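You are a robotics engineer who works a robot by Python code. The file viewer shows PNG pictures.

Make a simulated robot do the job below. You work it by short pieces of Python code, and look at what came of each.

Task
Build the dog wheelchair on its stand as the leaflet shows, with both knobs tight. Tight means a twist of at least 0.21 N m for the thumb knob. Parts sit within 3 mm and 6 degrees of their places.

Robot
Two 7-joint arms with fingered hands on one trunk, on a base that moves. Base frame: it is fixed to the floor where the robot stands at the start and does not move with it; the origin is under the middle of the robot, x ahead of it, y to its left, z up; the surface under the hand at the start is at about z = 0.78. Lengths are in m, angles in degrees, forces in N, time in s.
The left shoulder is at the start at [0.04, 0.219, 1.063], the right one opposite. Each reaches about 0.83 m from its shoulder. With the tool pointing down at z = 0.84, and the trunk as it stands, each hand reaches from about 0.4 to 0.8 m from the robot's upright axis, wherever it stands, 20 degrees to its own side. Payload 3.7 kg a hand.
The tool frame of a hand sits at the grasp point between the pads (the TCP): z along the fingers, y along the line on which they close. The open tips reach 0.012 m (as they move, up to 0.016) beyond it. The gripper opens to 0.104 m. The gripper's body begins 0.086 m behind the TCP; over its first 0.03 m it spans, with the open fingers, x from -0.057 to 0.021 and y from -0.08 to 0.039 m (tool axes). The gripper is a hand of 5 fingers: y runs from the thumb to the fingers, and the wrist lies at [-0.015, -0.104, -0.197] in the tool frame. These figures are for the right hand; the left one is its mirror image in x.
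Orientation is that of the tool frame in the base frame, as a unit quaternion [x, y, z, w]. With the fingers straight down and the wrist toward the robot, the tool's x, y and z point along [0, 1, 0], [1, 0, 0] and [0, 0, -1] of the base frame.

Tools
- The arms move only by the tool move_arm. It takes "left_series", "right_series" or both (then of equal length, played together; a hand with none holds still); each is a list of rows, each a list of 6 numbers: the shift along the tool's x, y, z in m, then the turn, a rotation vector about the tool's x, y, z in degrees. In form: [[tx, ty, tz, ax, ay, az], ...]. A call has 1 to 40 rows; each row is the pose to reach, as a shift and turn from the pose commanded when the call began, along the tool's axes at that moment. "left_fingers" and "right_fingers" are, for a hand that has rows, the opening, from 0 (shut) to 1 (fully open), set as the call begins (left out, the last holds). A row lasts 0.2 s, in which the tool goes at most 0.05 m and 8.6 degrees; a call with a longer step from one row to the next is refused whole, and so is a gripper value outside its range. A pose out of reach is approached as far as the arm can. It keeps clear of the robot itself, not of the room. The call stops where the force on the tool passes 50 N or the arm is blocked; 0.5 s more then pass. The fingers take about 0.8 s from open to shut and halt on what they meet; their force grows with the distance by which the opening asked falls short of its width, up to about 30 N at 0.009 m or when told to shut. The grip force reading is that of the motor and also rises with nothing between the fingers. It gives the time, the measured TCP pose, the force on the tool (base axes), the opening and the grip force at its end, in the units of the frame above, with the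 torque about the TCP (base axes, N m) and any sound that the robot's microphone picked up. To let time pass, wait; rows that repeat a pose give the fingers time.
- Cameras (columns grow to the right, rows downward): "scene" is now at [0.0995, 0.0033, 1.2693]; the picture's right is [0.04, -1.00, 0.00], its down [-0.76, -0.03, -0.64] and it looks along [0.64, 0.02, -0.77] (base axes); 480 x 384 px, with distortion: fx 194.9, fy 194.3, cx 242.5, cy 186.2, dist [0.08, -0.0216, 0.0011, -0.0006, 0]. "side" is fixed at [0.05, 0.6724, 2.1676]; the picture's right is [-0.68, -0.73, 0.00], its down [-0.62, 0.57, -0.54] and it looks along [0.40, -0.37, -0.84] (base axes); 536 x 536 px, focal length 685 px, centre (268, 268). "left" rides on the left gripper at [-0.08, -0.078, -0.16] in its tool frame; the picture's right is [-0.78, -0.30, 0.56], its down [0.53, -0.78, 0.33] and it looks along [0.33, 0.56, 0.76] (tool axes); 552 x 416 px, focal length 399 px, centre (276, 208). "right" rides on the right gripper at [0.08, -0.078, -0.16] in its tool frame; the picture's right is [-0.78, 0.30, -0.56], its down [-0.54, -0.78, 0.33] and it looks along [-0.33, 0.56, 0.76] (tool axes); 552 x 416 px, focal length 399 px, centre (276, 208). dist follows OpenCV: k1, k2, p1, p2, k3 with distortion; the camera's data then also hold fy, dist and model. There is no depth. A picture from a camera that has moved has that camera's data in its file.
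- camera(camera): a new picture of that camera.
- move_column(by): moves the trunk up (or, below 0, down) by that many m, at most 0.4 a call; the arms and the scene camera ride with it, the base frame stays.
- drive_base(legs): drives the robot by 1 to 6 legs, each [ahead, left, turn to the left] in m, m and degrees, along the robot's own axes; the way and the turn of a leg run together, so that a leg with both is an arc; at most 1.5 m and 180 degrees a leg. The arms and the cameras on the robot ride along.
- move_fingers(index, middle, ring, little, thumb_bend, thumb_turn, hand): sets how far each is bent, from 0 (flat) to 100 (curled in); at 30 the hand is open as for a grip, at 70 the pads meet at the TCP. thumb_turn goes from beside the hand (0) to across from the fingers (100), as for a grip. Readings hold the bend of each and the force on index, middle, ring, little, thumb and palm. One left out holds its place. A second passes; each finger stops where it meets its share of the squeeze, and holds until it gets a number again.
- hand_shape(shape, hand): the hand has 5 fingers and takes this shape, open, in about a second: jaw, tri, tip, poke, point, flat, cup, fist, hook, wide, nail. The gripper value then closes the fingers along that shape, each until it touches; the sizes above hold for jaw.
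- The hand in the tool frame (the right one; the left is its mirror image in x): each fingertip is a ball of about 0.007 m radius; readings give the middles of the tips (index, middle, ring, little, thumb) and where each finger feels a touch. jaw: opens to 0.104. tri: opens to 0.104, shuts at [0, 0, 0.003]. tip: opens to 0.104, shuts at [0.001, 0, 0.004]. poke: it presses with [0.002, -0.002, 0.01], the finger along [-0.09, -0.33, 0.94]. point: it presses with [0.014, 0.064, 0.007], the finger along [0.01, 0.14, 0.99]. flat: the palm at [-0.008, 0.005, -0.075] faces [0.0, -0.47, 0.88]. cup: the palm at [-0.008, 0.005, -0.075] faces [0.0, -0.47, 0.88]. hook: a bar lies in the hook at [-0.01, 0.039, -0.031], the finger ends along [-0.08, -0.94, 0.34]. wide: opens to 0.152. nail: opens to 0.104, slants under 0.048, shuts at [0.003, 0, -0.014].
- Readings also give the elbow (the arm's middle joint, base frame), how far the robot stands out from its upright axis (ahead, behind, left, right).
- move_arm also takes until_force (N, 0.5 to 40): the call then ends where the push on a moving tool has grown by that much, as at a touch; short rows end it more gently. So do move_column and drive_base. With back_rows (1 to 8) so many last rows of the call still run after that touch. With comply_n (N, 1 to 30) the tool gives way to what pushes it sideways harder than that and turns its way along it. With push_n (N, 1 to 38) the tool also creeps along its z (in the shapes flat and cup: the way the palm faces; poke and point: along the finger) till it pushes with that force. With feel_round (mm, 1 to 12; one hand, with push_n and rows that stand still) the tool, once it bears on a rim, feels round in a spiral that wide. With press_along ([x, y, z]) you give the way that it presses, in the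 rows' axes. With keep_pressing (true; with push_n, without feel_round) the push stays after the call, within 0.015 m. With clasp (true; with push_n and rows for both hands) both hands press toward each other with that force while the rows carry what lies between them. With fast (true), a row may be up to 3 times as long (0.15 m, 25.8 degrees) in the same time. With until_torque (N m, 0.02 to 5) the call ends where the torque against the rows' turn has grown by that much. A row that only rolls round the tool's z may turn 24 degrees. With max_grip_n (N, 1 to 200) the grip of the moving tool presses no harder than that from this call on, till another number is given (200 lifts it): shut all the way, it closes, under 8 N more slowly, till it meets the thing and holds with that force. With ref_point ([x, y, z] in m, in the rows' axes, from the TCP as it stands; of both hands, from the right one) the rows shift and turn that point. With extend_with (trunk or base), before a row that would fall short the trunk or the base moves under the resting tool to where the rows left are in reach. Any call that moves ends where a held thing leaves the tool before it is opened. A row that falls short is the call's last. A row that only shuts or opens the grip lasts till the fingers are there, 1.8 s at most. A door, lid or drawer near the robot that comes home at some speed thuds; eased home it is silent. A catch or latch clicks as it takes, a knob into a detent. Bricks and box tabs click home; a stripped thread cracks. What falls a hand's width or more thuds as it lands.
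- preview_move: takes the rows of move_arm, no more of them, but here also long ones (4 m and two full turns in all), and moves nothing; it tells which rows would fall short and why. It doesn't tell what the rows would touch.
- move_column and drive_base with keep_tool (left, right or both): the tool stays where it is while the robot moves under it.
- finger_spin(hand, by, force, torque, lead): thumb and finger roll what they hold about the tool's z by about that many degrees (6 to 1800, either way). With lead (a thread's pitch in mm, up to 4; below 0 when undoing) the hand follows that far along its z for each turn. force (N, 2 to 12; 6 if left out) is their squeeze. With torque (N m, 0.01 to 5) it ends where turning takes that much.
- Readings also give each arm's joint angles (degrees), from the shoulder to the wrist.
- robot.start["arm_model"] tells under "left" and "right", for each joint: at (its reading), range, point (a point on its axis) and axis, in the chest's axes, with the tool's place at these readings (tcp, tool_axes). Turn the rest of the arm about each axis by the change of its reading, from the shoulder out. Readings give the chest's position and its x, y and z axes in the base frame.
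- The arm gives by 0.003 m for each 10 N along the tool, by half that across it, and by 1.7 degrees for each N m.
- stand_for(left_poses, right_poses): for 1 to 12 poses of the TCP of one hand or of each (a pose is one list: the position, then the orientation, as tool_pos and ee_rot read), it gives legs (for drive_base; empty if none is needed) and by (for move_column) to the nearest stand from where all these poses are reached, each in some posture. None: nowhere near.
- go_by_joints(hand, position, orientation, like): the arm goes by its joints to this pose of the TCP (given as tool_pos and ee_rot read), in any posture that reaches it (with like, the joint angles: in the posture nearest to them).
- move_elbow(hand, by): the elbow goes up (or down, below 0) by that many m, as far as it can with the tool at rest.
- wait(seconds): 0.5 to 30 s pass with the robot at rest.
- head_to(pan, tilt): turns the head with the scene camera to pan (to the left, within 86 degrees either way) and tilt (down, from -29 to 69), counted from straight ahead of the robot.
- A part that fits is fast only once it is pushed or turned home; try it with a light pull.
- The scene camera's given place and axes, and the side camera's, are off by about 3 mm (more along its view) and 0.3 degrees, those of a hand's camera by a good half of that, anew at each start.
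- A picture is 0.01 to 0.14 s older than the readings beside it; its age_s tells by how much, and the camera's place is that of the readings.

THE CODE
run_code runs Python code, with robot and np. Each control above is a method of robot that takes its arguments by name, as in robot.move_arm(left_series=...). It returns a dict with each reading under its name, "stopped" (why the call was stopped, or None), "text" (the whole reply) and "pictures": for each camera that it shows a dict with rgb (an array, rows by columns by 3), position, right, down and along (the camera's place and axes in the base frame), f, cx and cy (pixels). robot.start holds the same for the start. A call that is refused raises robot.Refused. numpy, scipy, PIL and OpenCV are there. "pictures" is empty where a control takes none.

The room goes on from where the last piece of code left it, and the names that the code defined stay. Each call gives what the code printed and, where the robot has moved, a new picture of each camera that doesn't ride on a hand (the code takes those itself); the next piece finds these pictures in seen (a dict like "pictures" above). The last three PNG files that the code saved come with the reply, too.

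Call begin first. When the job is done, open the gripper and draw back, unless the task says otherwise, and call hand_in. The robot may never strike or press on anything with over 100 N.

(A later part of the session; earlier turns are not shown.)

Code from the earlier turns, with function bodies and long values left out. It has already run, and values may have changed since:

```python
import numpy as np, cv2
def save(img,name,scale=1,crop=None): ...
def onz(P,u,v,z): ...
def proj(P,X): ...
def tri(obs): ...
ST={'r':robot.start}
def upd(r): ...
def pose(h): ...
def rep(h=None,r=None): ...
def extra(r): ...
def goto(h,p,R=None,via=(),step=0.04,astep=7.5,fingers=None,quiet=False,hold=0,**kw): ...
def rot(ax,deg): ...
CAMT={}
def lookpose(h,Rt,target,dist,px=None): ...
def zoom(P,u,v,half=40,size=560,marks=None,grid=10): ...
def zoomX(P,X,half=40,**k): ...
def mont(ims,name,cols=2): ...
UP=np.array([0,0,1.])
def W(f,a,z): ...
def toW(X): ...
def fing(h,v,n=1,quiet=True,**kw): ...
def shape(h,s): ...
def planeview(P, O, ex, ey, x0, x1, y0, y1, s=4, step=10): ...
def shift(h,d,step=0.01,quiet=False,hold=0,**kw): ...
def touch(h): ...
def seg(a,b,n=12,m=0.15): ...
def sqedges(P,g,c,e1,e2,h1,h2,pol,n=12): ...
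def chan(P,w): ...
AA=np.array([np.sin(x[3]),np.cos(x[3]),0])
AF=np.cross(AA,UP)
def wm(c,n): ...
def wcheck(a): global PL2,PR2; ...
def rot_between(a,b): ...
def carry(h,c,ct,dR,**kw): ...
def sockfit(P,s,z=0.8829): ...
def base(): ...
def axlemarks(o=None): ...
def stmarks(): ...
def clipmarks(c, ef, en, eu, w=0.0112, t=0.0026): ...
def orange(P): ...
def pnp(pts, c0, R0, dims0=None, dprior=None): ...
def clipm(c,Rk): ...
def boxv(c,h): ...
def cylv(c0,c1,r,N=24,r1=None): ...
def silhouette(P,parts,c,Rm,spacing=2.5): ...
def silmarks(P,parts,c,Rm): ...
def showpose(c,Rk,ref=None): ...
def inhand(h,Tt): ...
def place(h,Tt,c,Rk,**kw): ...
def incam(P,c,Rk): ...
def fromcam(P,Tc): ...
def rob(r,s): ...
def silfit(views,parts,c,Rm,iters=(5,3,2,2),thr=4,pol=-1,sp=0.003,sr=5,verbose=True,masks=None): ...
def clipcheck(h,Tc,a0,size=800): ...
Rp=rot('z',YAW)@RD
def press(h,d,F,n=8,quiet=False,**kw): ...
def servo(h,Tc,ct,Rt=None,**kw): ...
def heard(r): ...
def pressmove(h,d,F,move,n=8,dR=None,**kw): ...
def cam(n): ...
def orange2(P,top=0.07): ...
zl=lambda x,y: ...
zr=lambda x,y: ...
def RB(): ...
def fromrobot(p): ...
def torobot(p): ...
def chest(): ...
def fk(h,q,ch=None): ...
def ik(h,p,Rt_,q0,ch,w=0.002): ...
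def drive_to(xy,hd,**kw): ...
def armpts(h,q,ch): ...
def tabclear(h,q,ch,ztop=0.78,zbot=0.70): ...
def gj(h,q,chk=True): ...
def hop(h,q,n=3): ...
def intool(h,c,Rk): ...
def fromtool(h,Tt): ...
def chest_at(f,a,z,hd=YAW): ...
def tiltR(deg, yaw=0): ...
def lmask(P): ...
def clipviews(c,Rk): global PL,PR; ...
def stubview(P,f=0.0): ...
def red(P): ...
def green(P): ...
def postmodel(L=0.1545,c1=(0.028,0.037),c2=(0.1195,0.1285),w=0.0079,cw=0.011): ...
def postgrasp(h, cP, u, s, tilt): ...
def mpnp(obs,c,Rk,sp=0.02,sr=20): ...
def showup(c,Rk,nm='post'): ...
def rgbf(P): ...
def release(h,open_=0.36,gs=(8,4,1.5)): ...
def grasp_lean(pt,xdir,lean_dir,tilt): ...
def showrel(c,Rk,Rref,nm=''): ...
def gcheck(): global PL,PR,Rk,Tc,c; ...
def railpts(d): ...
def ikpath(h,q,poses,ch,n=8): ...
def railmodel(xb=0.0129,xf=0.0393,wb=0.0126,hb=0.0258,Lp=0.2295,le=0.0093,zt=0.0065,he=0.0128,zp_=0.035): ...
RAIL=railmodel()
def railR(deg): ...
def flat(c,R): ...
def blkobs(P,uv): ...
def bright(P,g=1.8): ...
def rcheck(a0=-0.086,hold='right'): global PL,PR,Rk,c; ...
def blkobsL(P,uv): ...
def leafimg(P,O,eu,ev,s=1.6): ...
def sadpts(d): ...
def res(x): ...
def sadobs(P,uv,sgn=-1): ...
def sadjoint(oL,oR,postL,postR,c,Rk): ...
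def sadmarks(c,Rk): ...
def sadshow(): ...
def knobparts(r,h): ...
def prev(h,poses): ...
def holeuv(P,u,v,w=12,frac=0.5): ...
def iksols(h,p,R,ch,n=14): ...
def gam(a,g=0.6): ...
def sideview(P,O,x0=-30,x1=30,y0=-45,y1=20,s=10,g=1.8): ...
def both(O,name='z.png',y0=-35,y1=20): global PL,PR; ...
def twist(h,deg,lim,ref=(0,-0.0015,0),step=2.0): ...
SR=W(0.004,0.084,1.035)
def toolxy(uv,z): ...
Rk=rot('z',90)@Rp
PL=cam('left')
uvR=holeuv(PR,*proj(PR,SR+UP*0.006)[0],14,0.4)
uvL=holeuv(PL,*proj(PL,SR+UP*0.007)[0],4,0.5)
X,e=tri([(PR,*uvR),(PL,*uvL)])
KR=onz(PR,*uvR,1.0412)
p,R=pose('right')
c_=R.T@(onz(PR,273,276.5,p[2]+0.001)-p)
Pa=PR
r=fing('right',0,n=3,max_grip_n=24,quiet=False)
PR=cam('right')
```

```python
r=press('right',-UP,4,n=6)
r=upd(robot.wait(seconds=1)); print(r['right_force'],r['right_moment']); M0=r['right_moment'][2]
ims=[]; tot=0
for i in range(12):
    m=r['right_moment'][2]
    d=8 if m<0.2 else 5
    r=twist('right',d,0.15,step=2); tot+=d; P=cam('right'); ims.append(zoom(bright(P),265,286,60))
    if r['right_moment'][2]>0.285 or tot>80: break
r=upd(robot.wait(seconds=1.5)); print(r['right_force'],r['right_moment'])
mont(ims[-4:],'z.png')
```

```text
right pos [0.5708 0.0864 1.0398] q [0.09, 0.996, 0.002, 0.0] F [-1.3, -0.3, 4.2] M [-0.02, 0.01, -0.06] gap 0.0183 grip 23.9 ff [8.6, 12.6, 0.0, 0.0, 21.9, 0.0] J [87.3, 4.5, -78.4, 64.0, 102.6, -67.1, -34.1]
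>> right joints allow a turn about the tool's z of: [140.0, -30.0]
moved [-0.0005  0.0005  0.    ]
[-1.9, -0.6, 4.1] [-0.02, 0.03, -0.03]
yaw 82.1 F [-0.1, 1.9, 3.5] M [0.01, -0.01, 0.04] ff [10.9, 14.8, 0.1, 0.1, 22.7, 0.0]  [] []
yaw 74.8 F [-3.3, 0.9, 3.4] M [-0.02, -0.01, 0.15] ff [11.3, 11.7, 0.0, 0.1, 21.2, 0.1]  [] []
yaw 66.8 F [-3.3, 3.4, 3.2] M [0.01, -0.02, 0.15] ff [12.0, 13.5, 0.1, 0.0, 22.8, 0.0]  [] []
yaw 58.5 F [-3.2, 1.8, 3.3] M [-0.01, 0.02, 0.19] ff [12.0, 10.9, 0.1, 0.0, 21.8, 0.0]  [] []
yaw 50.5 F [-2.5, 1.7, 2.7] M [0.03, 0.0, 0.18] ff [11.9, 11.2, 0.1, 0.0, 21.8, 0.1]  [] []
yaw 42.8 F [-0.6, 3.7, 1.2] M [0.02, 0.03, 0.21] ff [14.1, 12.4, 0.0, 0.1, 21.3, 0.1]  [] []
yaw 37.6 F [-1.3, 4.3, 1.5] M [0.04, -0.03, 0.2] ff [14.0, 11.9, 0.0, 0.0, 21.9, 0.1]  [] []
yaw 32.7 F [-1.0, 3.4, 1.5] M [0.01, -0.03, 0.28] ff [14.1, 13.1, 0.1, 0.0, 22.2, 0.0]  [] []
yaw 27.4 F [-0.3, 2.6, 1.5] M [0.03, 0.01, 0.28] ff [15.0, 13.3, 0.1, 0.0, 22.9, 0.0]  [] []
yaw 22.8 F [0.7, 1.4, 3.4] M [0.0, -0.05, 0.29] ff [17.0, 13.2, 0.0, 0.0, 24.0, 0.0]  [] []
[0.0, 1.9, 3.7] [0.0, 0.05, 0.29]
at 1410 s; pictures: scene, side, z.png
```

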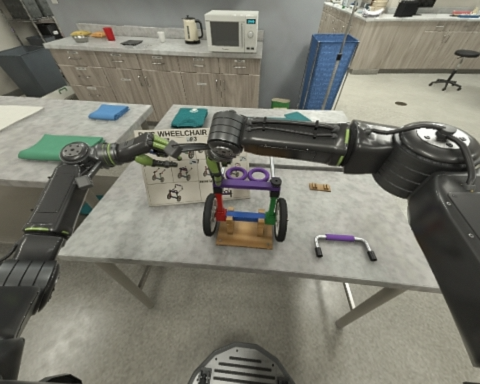

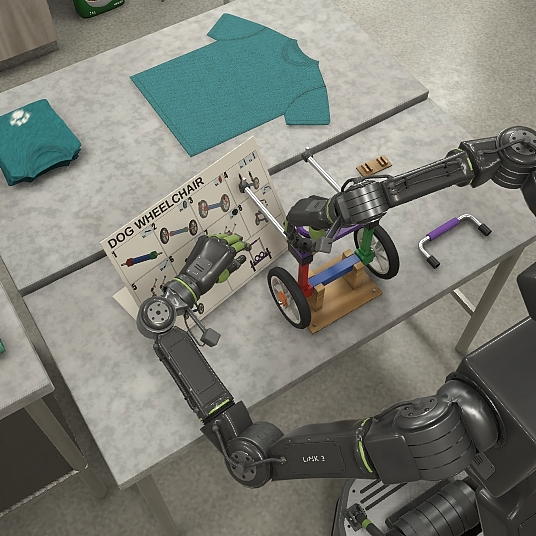

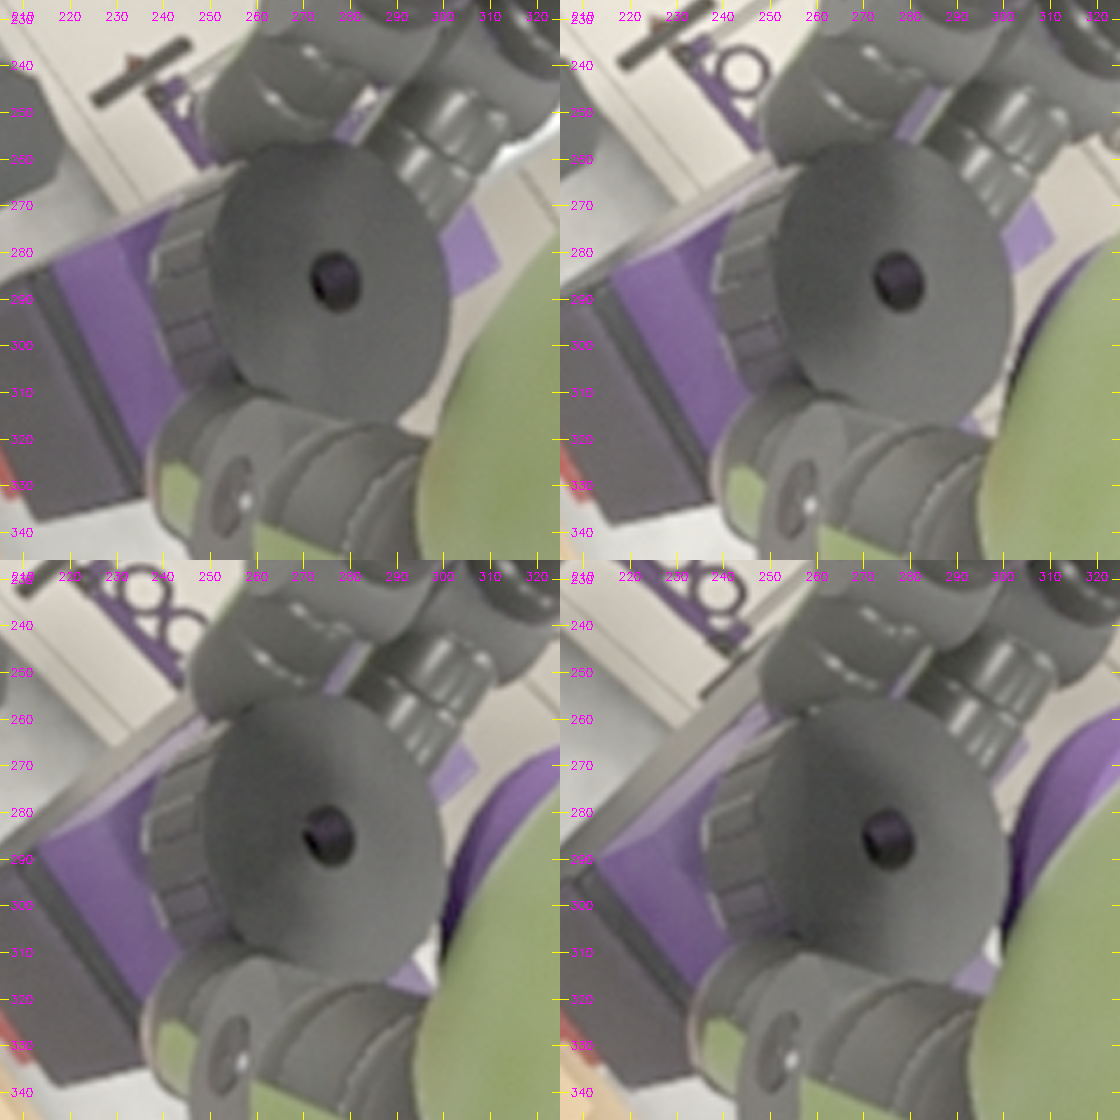

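```python
r=twist('right',-5,0.35,step=1.7)
r=release('right',0.45); fing('right',0.45,n=1,max_grip_n=200)
r=shift('right',UP*0.035,step=0.008)
PL=cam('left'); PR=cam('right'); mont([PL['rgb'],PR['rgb']],'r.png')
S=cam('scene')
```

```text
yaw 27.6 F [1.0, 2.4, 2.1] M [0.01, -0.03, 0.22] ff [15.7, 11.9, 0.1, 0.1, 21.7, 0.0]  [] []
8 [-0.2, 1.9, 3.5] [6.8, 6.6, 0.0, 0.1, 9.1, 0.0] []
4 [-0.2, 2.6, 2.6] [3.5, 3.1, 0.1, 0.1, 4.4, 0.1] []
1.5 [0.7, 1.9, 1.1] [1.4, 2.0, 0.0, 0.0, 2.2, 0.0] []
open [0.4, 0.5, 0.5] [0.0, 0.1, 0.0, 0.0, 0.0, 0.1] []
right pos [0.5744 0.0834 1.0722] q [0.595, 0.804, 0.003, -0.001] F [0.8, -0.1, 0.3] M [0.01, 0.02, -0.01] gap 0.0466 grip 0.1 ff [0.0, 0.0, 0.0, 0.0, 0.1, 0.0] J [100.2, 5.7, -90.5, 85.0, 69.5, -69.0, 57.5]
>> right joints allow a turn about the tool's z of: [80.0, -90.0]
at 1417 s; pictures: scene, side, r.png
```

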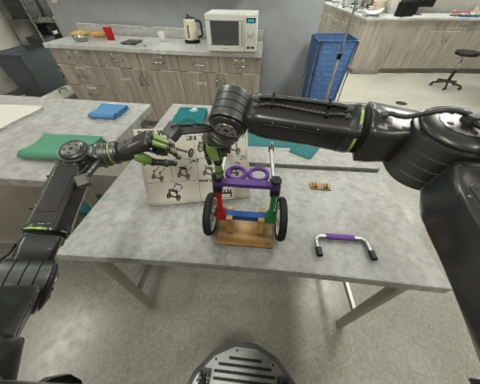

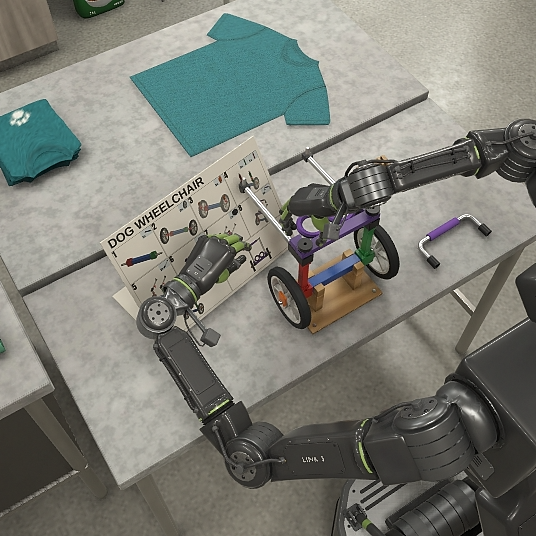

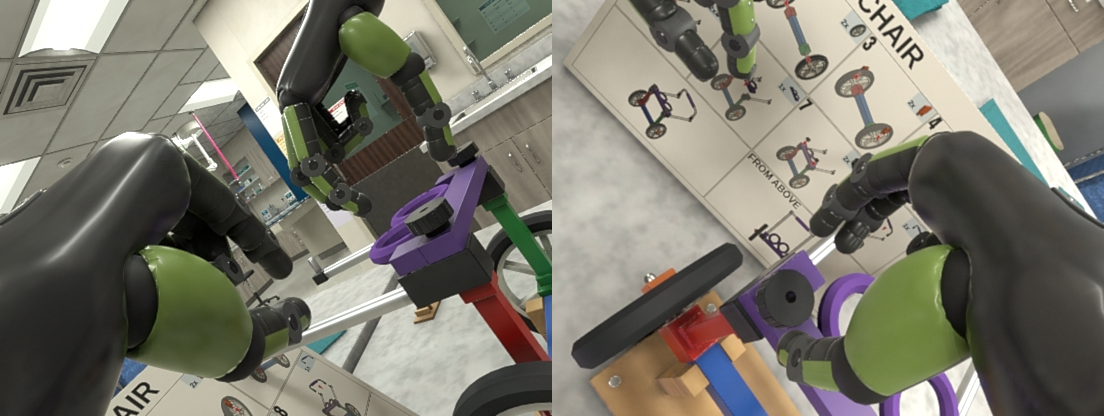

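```python
YC=W(-0.03,-0.36,0.79)
Ra=rot('z',45)@Rp
pa=lookpose('right',Ra,YC,0.36,(140,190)); print(toW(pa))
Rb=tiltR(-10,80); pb=lookpose('right',Rb,YC,0.34,(140,190)); print(toW(pb))
print(prev('right',[(W(0.0,-0.05,1.11),Ra),(W(0.0,-0.28,1.09),Ra),(pa,Ra),(pb,Rb)])[:300])
r=goto('right',pa,Ra,via=[(W(0.0,0.05,1.11),Ra),(W(0.0,-0.28,1.10),Ra)],step=0.035)
Y1=cam('right'); save(Y1,'r.png',scale=2)
```

```text
[-0.048  -0.4674  0.949 ]
[ 0.0238 -0.424   0.943 ]
every row is in reach
right fingertips at the last pose, as now bent (base frame): [[0.502, -0.389, 0.935], [0.517, -0.396, 0.935], [0.524, -0.426, 1.0], [0.535, -0.429, 1.006], [0.489, -0.45, 0.947]]
right pos [ 0.4224 -0.4501  0.9486] q [0.465, 0.885, 0.002, 0.0] F [0.5, -0.7, 0.4] M [-0.01, -0.02, 0.01] gap 0.0466 grip 0.1 ff [0.1, 0.1, 0.1, 0.1, 0.0, 0.0] J [74.2, 80.8, -82.4, 86.7, 115.7, -54.8, -49.9]
>> right joints allow a turn about the tool's z of: [200.0, -130.0]
at 1422 s; pictures: scene, side, r.png
```

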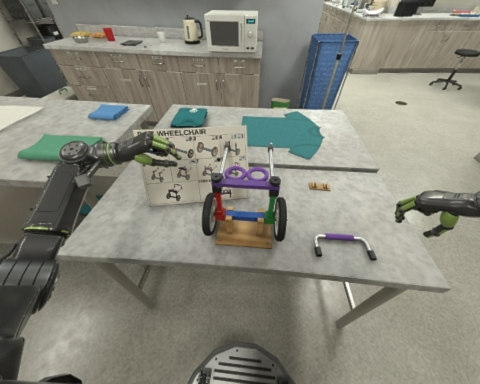

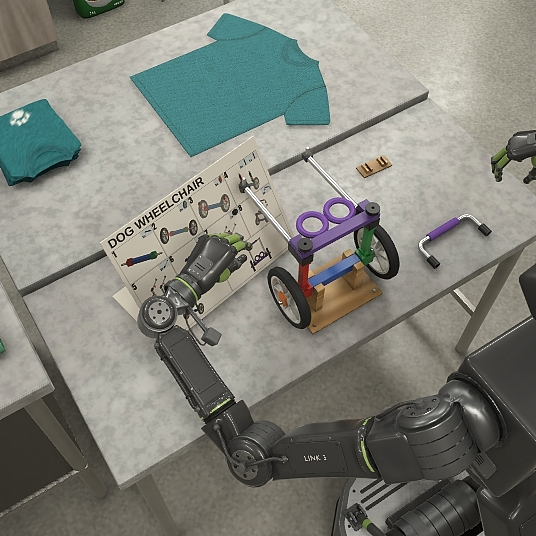

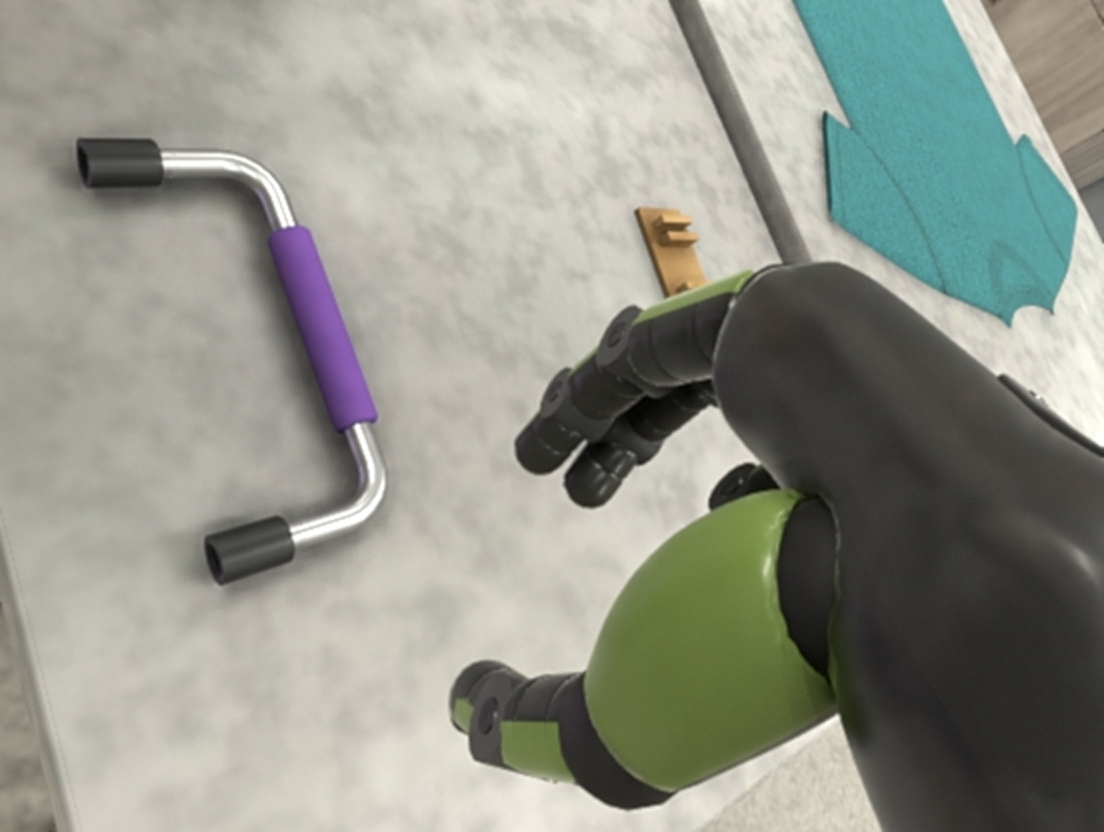

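```python
r=goto('right',pb,Rb,step=0.03,quiet=True); extra(r)
Y2=cam('right')
O=W(0,0,0.790)
a=planeview(Y1,O,-AA,-AF,240,470,-60,100,s=4.5); b=planeview(Y2,O,-AA,-AF,240,470,-60,100,s=4.5)
mont([a,b],'z.png',1)
```

```text
>> right joints allow a turn about the tool's z of: [240.0, -40.0]
at 1424 s; pictures: scene, side, z.png
```

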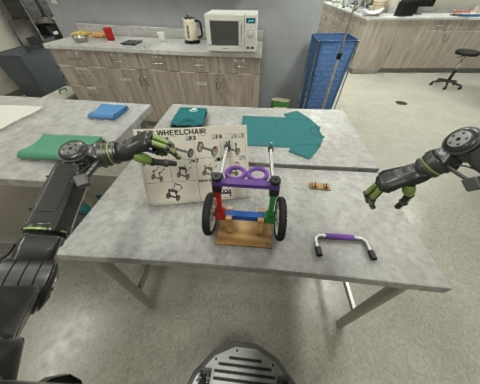

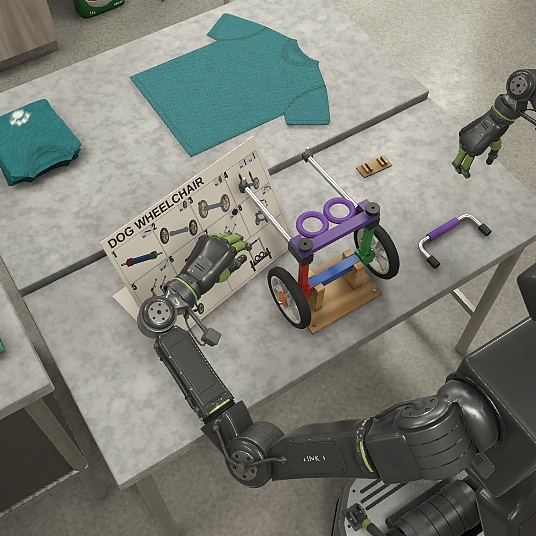

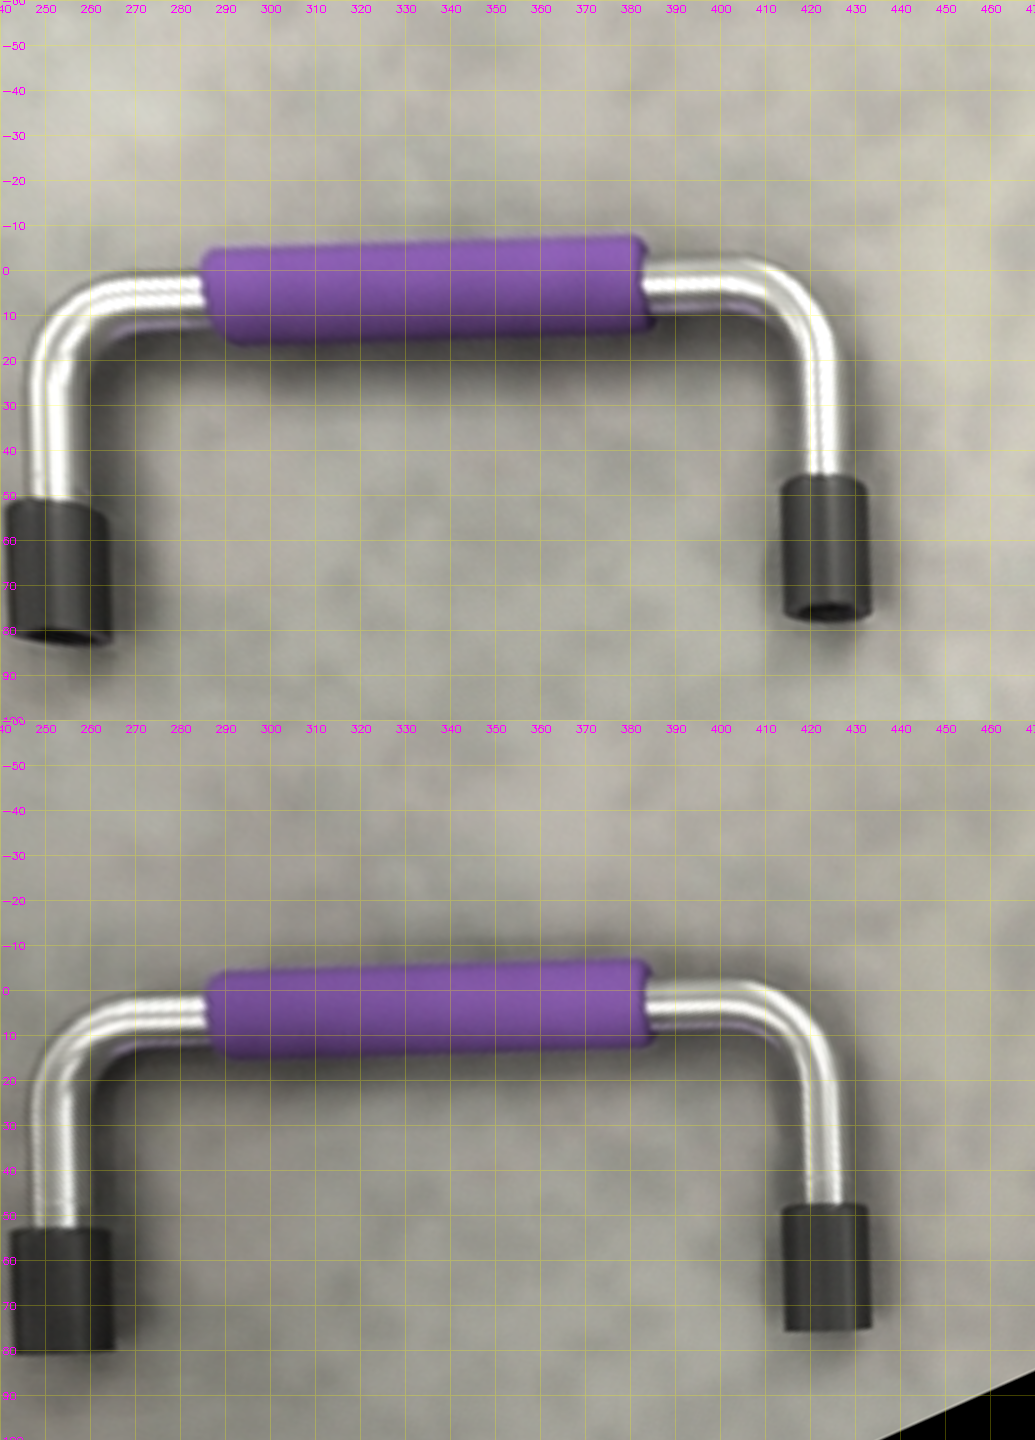

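```python
PG=W(0.2335,-0.085,1.015); PRd=W(0.2335,0.085,1.015)
Rr=tiltR(30,25); pr=W(0.17,-0.14,1.075); print(toW(pr+Rr@CAMT['right'][0]),toW(pr+Rr@[-0.015,-0.104,-0.197]))
Rl=tiltR(30,-30); pl=W(0.15,0.15,1.085); print(toW(pl+Rl@CAMT['left'][0]),toW(pl+Rl@[0.015,-0.104,-0.197]))
print(prev('right',[(W(0.05,-0.3,1.09),Rr),(pr,Rr)])[:200]); print(prev('left',[(W(0.06,0.2,1.11),Rl),(pl,Rl)])[:200])
r=goto('right',pr,Rr,via=[(W(0.05,-0.30,1.10),tiltR(15,45))],step=0.035,fingers=0.1)
r=goto('left',pl,Rl,via=[(W(0.06,0.2,1.11),tiltR(40,-50))],step=0.03)
PL=cam('left'); PR=cam('right'); mont([PL['rgb'],PR['rgb']],'r.png')
mont([zoomX(bright(P,1.4),X-UP*0.01,25,marks=[X]) for P in (PL,PR) for X in (PRd,PG)],'z.png')
```

```text
[ 0.0028 -0.1306  1.174 ] [ 0.0054 -0.2333  1.1936]
[-0.0172  0.1548  1.1848] [-0.0058  0.2573  1.2036]
every row is in reach
right fingertips at the last pose, as now bent (base frame): [[0.721, -0.152, 1.089], [0.725, -0.169, 1.088], [0.669, -0.201, 1.121], [0.668, -0.213, 1.126], [0.67, -0.175, 1.058
every row is in reach
left fingertips at the last pose, as now bent (base frame): [[0.738, 0.114, 1.088], [0.714, 0.147, 1.125], [0.719, 0.164, 1.129], [0.724, 0.175, 1.136], [0.721, 0.129, 1.077]]
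right pos [ 0.6961 -0.1677  1.0751] q [0.591, 0.764, 0.204, 0.158] F [-0.9, -0.7, 0.0] M [0.05, 0.01, -0.01] gap 0.0092 grip 0.1 ff [0.0, 0.0, 0.0, 0.0, 0.0, 0.0] J [83.3, 38.8, -82.6, 85.9, 46.3, -33.2, 42.2]
>> right joints allow a turn about the tool's z of: [140.0, -10.0]
left pos [0.7265 0.1206 1.0845] q [0.876, 0.408, 0.108, 0.234] F [-0.4, 0.2, 0.1] M [-0.01, 0.02, 0.0] gap 0.0094 grip 0.0 ff [0.1, 0.0, 0.0, 0.0, 0.1, 0.0] J [55.2, 37.5, -34.4, 89.2, 58.1, -51.2, 0.3]
>> left joints allow a turn about the tool's z of: [90.0, -120.0]
at 1429 s; pictures: scene, side, r.png, z.png
```

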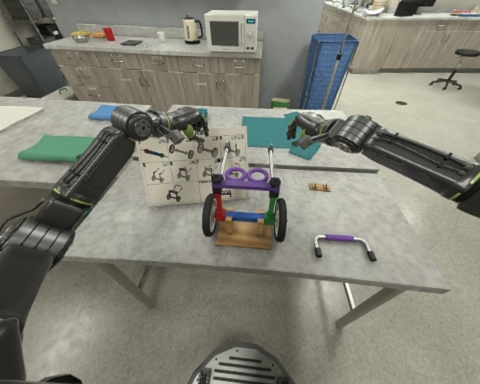

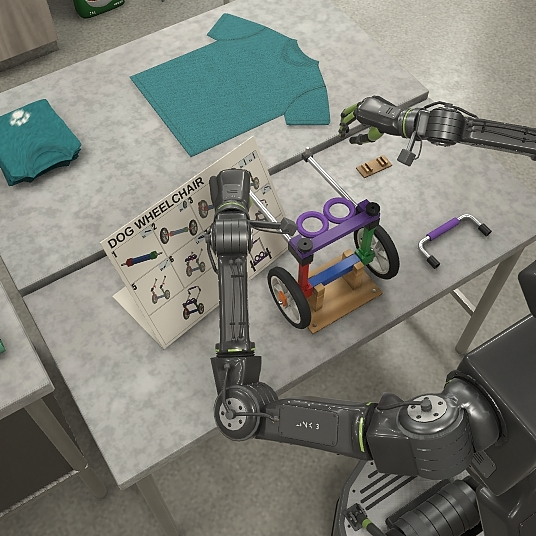

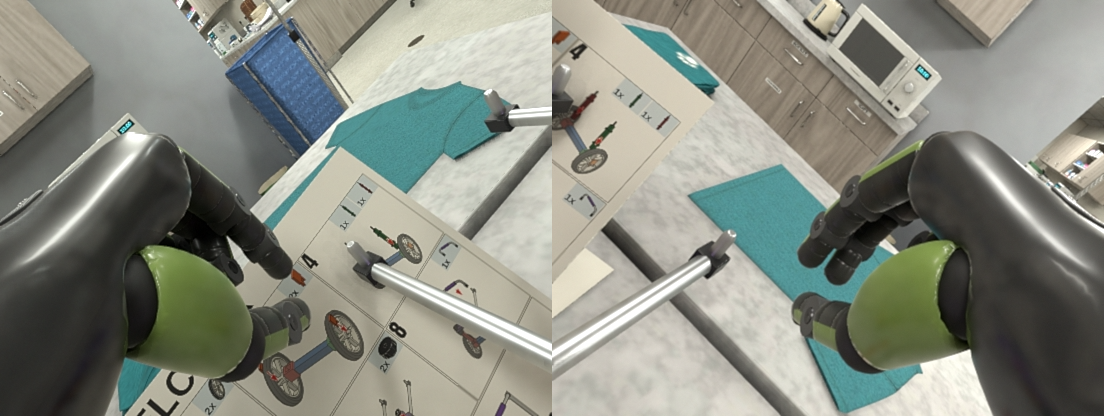

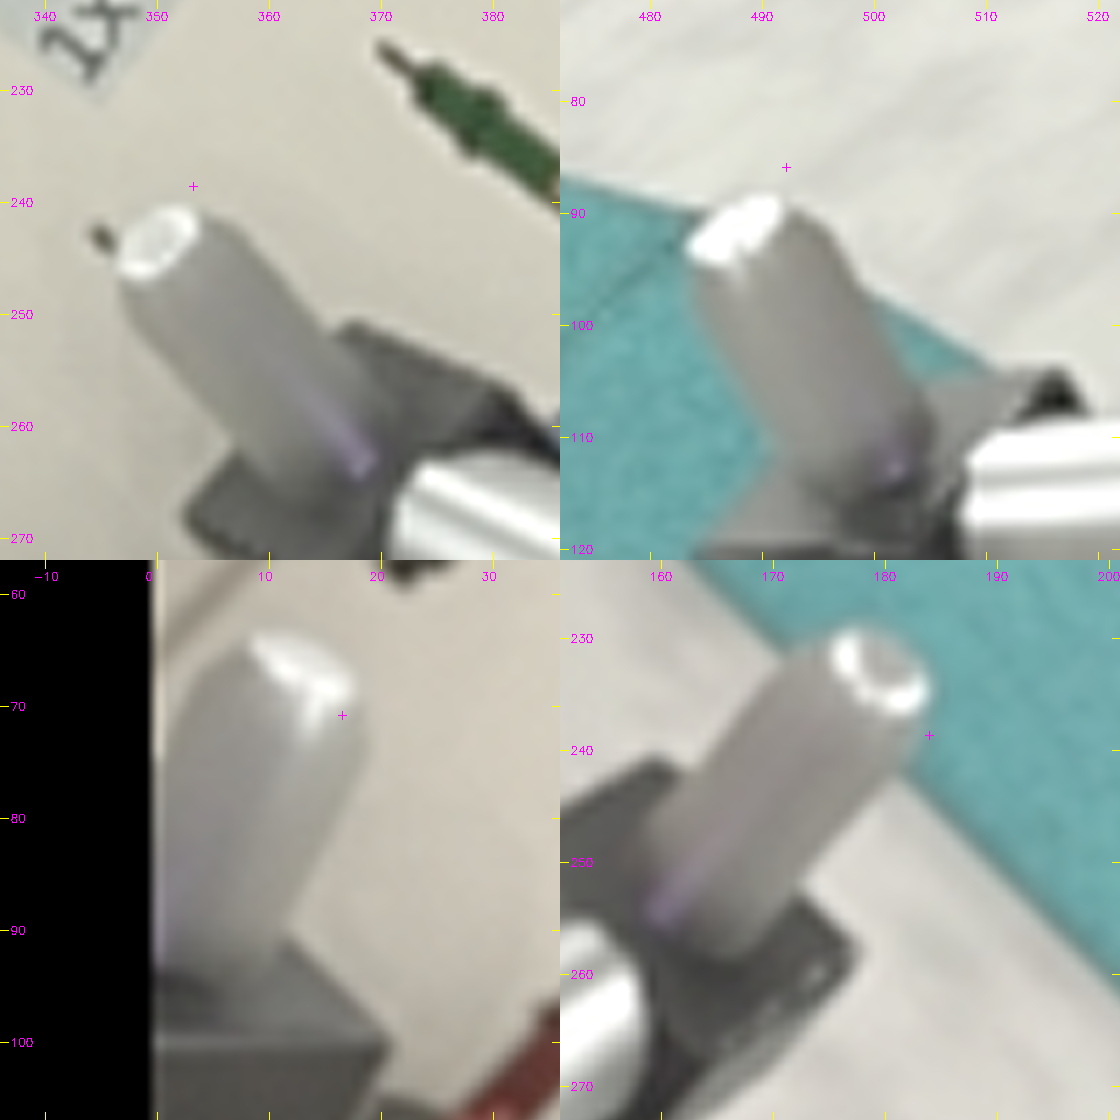

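```python
PA,e1_=tri([(PL,350,243.5),(PR,13,66.5)]); PB,e2_=tri([(PL,487.7,91.5),(PR,179.5,233)])
print(toW(PA),e1_,toW(PB),e2_,np.linalg.norm(PA-PB))
print([ (v.min(0).round(4),v.max(0).round(4)) for v in RAIL])
PEGV=(PL,PR)
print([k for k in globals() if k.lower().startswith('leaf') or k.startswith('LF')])
```

```text
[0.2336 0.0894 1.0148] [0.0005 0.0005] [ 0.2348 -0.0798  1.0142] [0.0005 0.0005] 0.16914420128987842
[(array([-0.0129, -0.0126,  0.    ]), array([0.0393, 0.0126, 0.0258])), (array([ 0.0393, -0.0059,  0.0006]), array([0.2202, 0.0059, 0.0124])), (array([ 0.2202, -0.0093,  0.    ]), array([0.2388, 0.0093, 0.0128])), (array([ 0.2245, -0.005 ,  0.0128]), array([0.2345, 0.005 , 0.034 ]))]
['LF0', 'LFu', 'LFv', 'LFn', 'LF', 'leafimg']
at 1429 s; pictures: none, as the robot has not moved
```

```python
r=goto('left',W(0.02,0.17,1.13),tiltR(20,-45),step=0.03,quiet=True); extra(r)
r=goto('right',W(0.02,-0.17,1.13),tiltR(20,45),step=0.03,quiet=True); extra(r)
PL=cam('left'); PR=cam('right'); D=cam('side'); mont([PL['rgb'],PR['rgb']],'r.png')
mont([zoom(D,308,152,15,marks=[PB]),zoom(D,246,181,15,marks=[PA]),zoom(D,373,208,15,marks=[W(0.004,-0.085,1.0415)]),zoom(D,305,244,15,marks=[W(0.004,0.085,1.0415)])],'z.png')
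```

```text
>> left joints allow a turn about the tool's z of: [160.0, -170.0]
>> right joints allow a turn about the tool's z of: [160.0, -170.0]
at 1433 s; pictures: scene, side, r.png, z.png
```

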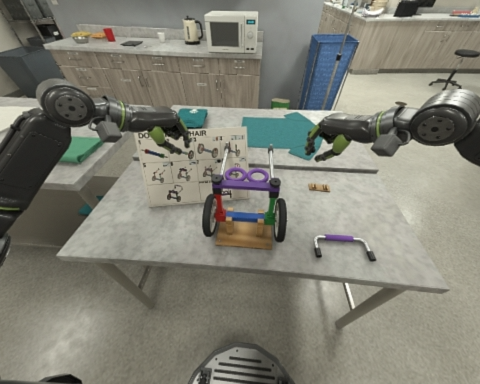

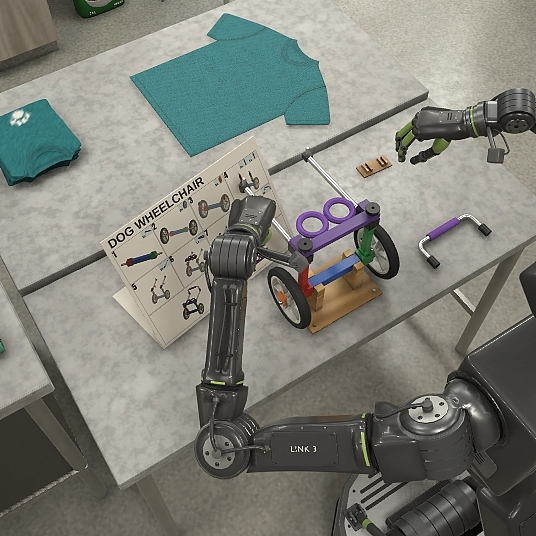

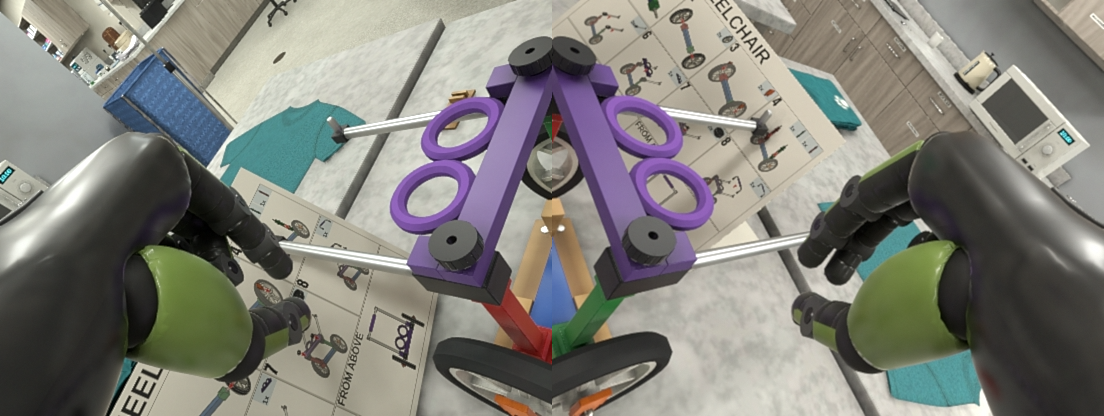

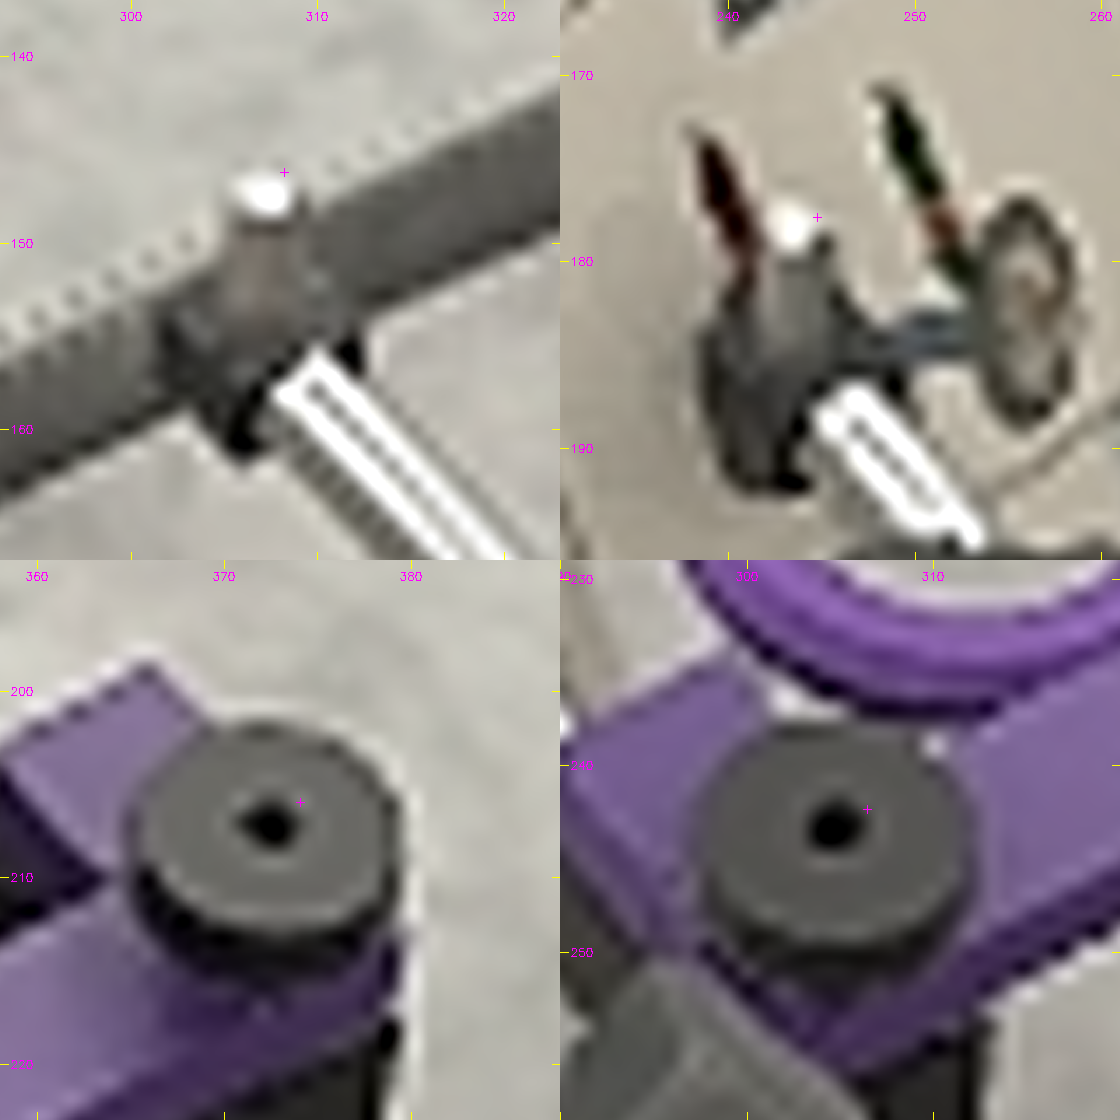

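```python
def hole2(P,X,w=10):
    u,v=proj(P,X)[0]; return holeuv(P,u,v,w,0.55)
res={}
for nm,a_ in (('green',-0.083),('red',0.087)):
    X0=W(0.004,a_,1.0415); ul=hole2(PL,X0,9); ur=hole2(PR,X0,9)
    X,e=tri([(PL,*ul),(PR,*ur)]); print(nm,np.round(ul,1),np.round(ur,1),toW(X),e); res[nm]=X
ims=[zoomX(bright(P,1.4),res[n],30,marks=[res[n]]) for P in (PL,PR) for n in ('red','green')]
mont(ims,'z.png')
```

```text
green [529.6  50.3] [100.7 235.2] [ 0.0027 -0.0849  1.0417] [0.0003 0.0003]
red [451.4 239.6] [21.9 49.7] [0.0025 0.0855 1.0423] [0.0003 0.0003]
at 1433 s; pictures: z.png
```

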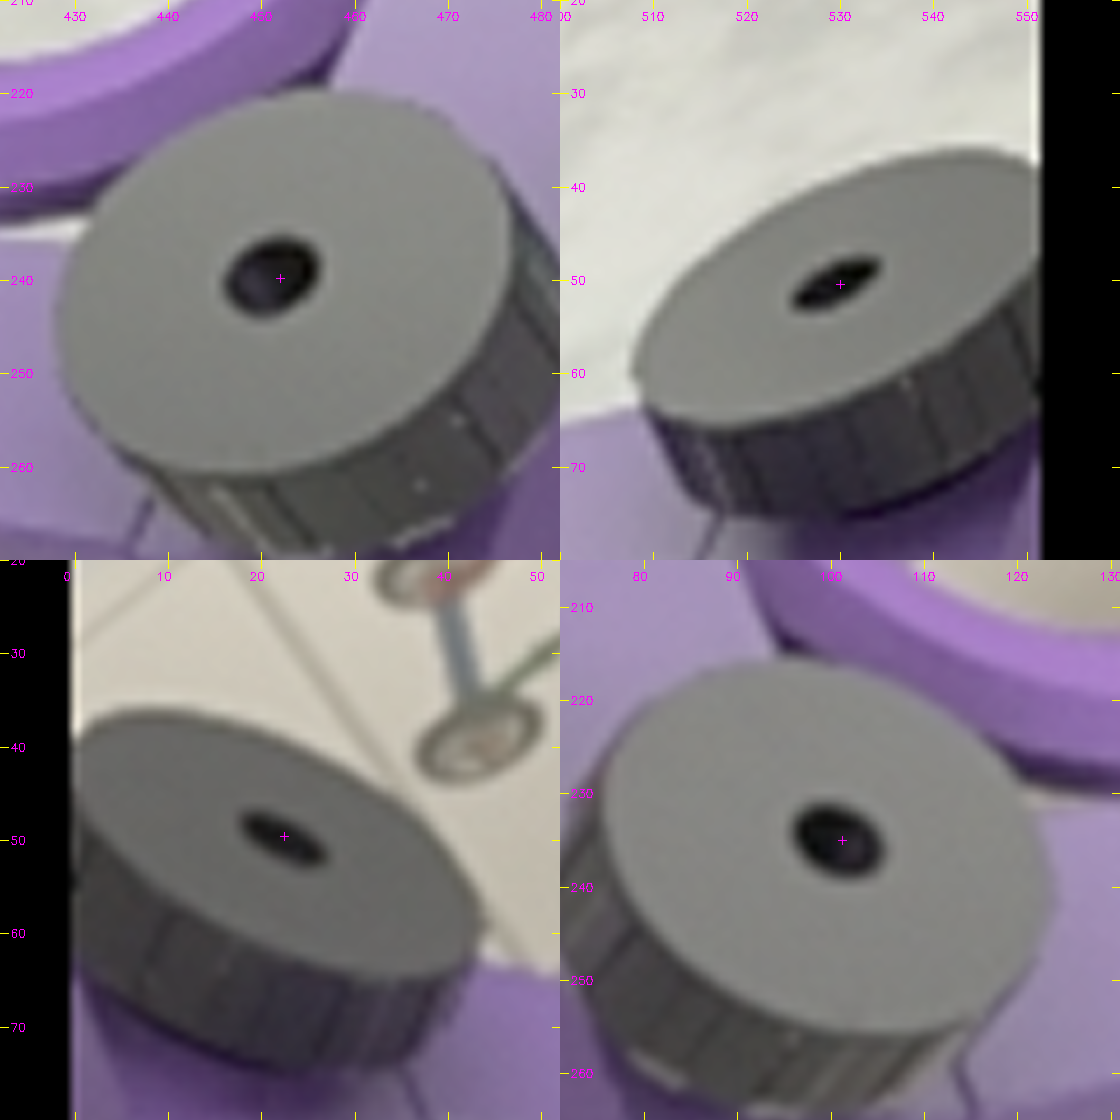

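```python
Op=W(0,0,0.9905); exf=(AF-UP*0.017); 
ims=[]
for P in (PEGV[0],PEGV[1],PL,PR):
    ims.append(planeview(bright(P,1.3),Op,exf,-AA,-20,260,-110,110,s=2.2,step=10))
mont(ims,'z.png')
```

```text
at 1433 s; pictures: z.png
```

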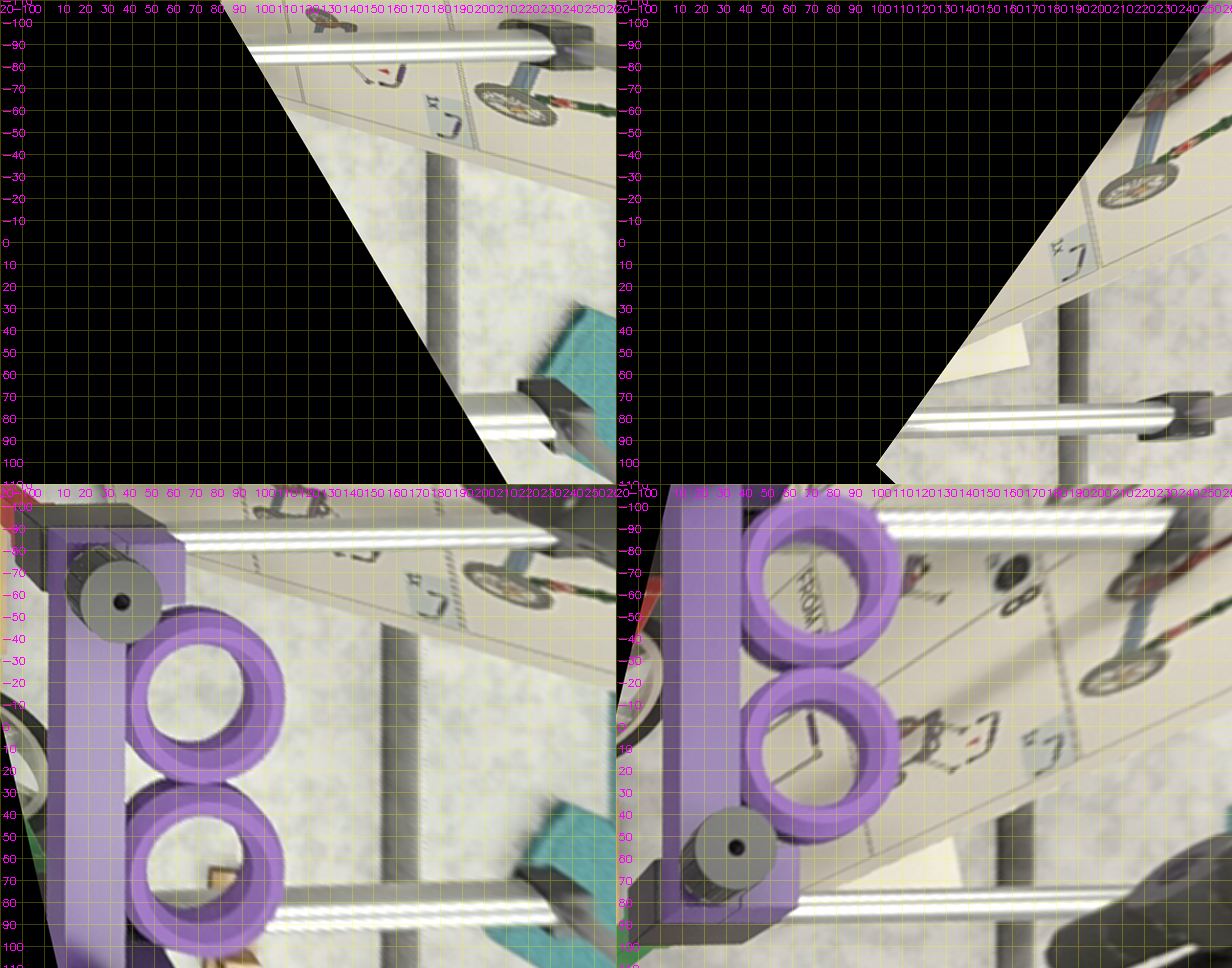

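```python
yb=W(-0.0037,-0.3365,0.7895); Rg=rot('z',1.75)@Rp; bx=Rg[:,0]
g=yb-bx*0.035; g[2]=0.7935
HO=W(0.06,-0.08,1.15)
R75=tiltR(75,0); R25=tiltR(25,0)
print(prev('right',[(W(0.0,-0.33,1.0),tiltR(5,20)),(g+UP*0.05,Rg),(g,Rg),(g+UP*0.15,tiltR(20,0)),(W(0.05,-0.33,1.1),tiltR(55,0)),(HO-AA*0.035,R75)])[:300])
print(ikpath('right',np.array(ST['r']['right_joint angles']),[(W(0.0,-0.33,1.0),tiltR(5,20)),(g,Rg),(g+UP*0.15,tiltR(20,0)),(W(0.05,-0.33,1.1),tiltR(55,0)),(HO-AA*0.035,R75)],chest()))
print(prev('left',[(HO+AA*0.02-R25[:,2]*0.05,R25),(HO+AA*0.02,R25),(W(0.234,0.025,1.11),tiltR(40,0)),(W(0.234,0.025,1.067),tiltR(40,0))])[:300])
print(ikpath('left',np.array(ST['r']['left_joint angles']),[(HO+AA*0.02,R25),(W(0.234,0.025,1.067),tiltR(40,0))],chest()))
```

```text
every row is in reach
right fingertips at the last pose, as now bent (base frame): [[0.601, -0.117, 1.161], [0.598, -0.133, 1.161], [0.535, -0.138, 1.158], [0.526, -0.148, 1.159], [0.593, -0.123, 1.137]]
[([87.0, 72.0, -91.0, 109.0, 73.0, -47.0, 23.0], np.float64(0.0), [-0.35, -0.54, 1.21]), ([63.0, 62.0, -96.0, 93.0, 39.0, -35.0, 58.0], np.float64(0.0), [-0.33, -0.52, 1.13]), ([65.0, 78.0, -86.0, 117.0, 19.0, -41.0, 75.0], np.float64(0.0), [-0.39, -0.55, 1.18]), ([62.0, 75.0, -76.0, 123.0, -22.0, -49.0, 101.0], np.float64(0.0), [-0.38, -0.55, 1.17]), ([62.0, 35.0, -80.0, 117.0, -45.0, -78.0, 90.0], np.float64(0.0), [-0.23, -0.41, 1.09])]
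every row is in reach
left fingertips at the last pose, as now bent (base frame): [[0.799, -0.02, 1.071], [0.756, -0.002, 1.099], [0.751, 0.015, 1.103], [0.748, 0.028, 1.108], [0.779, -0.015, 1.055]]
[([73.0, 5.0, -57.0, 99.0, 12.0, -101.0, 58.0], np.float64(0.0), [-0.16, 0.2, 1.13]), ([66.0, 13.0, -60.0, 70.0, -4.0, -54.0, 63.0], np.float64(0.0), [-0.18, 0.24, 1.09])]
at 1433 s; pictures: scene, side
```

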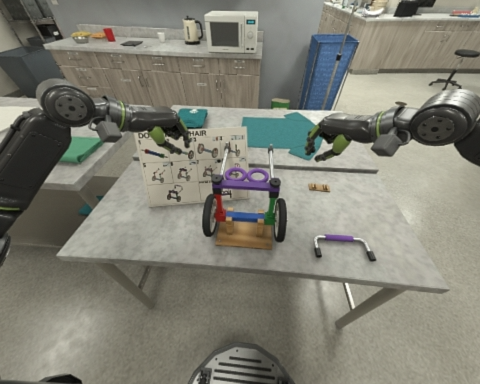

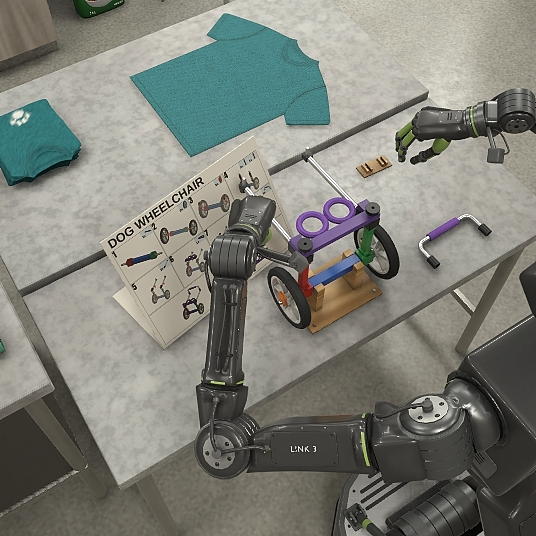

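```python
r=goto('right',g+UP*0.03,Rg,via=[(W(0.0,-0.33,1.02),tiltR(5,20)),(g+UP*0.08,Rg)],step=0.035,fingers=0.40,hold=1)
Y3=cam('right'); p,R=pose('right'); print(toW(p)); touch('right')
a=planeview(Y3,W(0,0,0.7895),-AA,-AF,240,470,-60,100,s=4.5); save(a,'z.png'); save(Y3,'r.png',scale=1.5)
```

```text
right pos [ 0.4849 -0.3654  0.8264] q [0.756, 0.655, 0.0, -0.003] F [-0.1, -0.6, -0.7] M [0.01, 0.04, 0.0] gap 0.0405 grip 0.0 ff [0.1, 0.0, 0.0, 0.1, 0.0, 0.0] J [68.6, 65.1, -97.6, 97.3, 43.4, -37.3, 55.5]
>> right joints allow a turn about the tool's z of: [180.0, -10.0]
[-0.0025 -0.3718  0.8264]
[] [[7.7, 27.6, 3.6], [-8.6, 28.5, 3.5], [-25.0, -7.6, -55.6], [-35.9, -7.9, -61.9], [0.0, -29.1, 3.5]]
at 1436 s; pictures: scene, side, z.png, r.png
```

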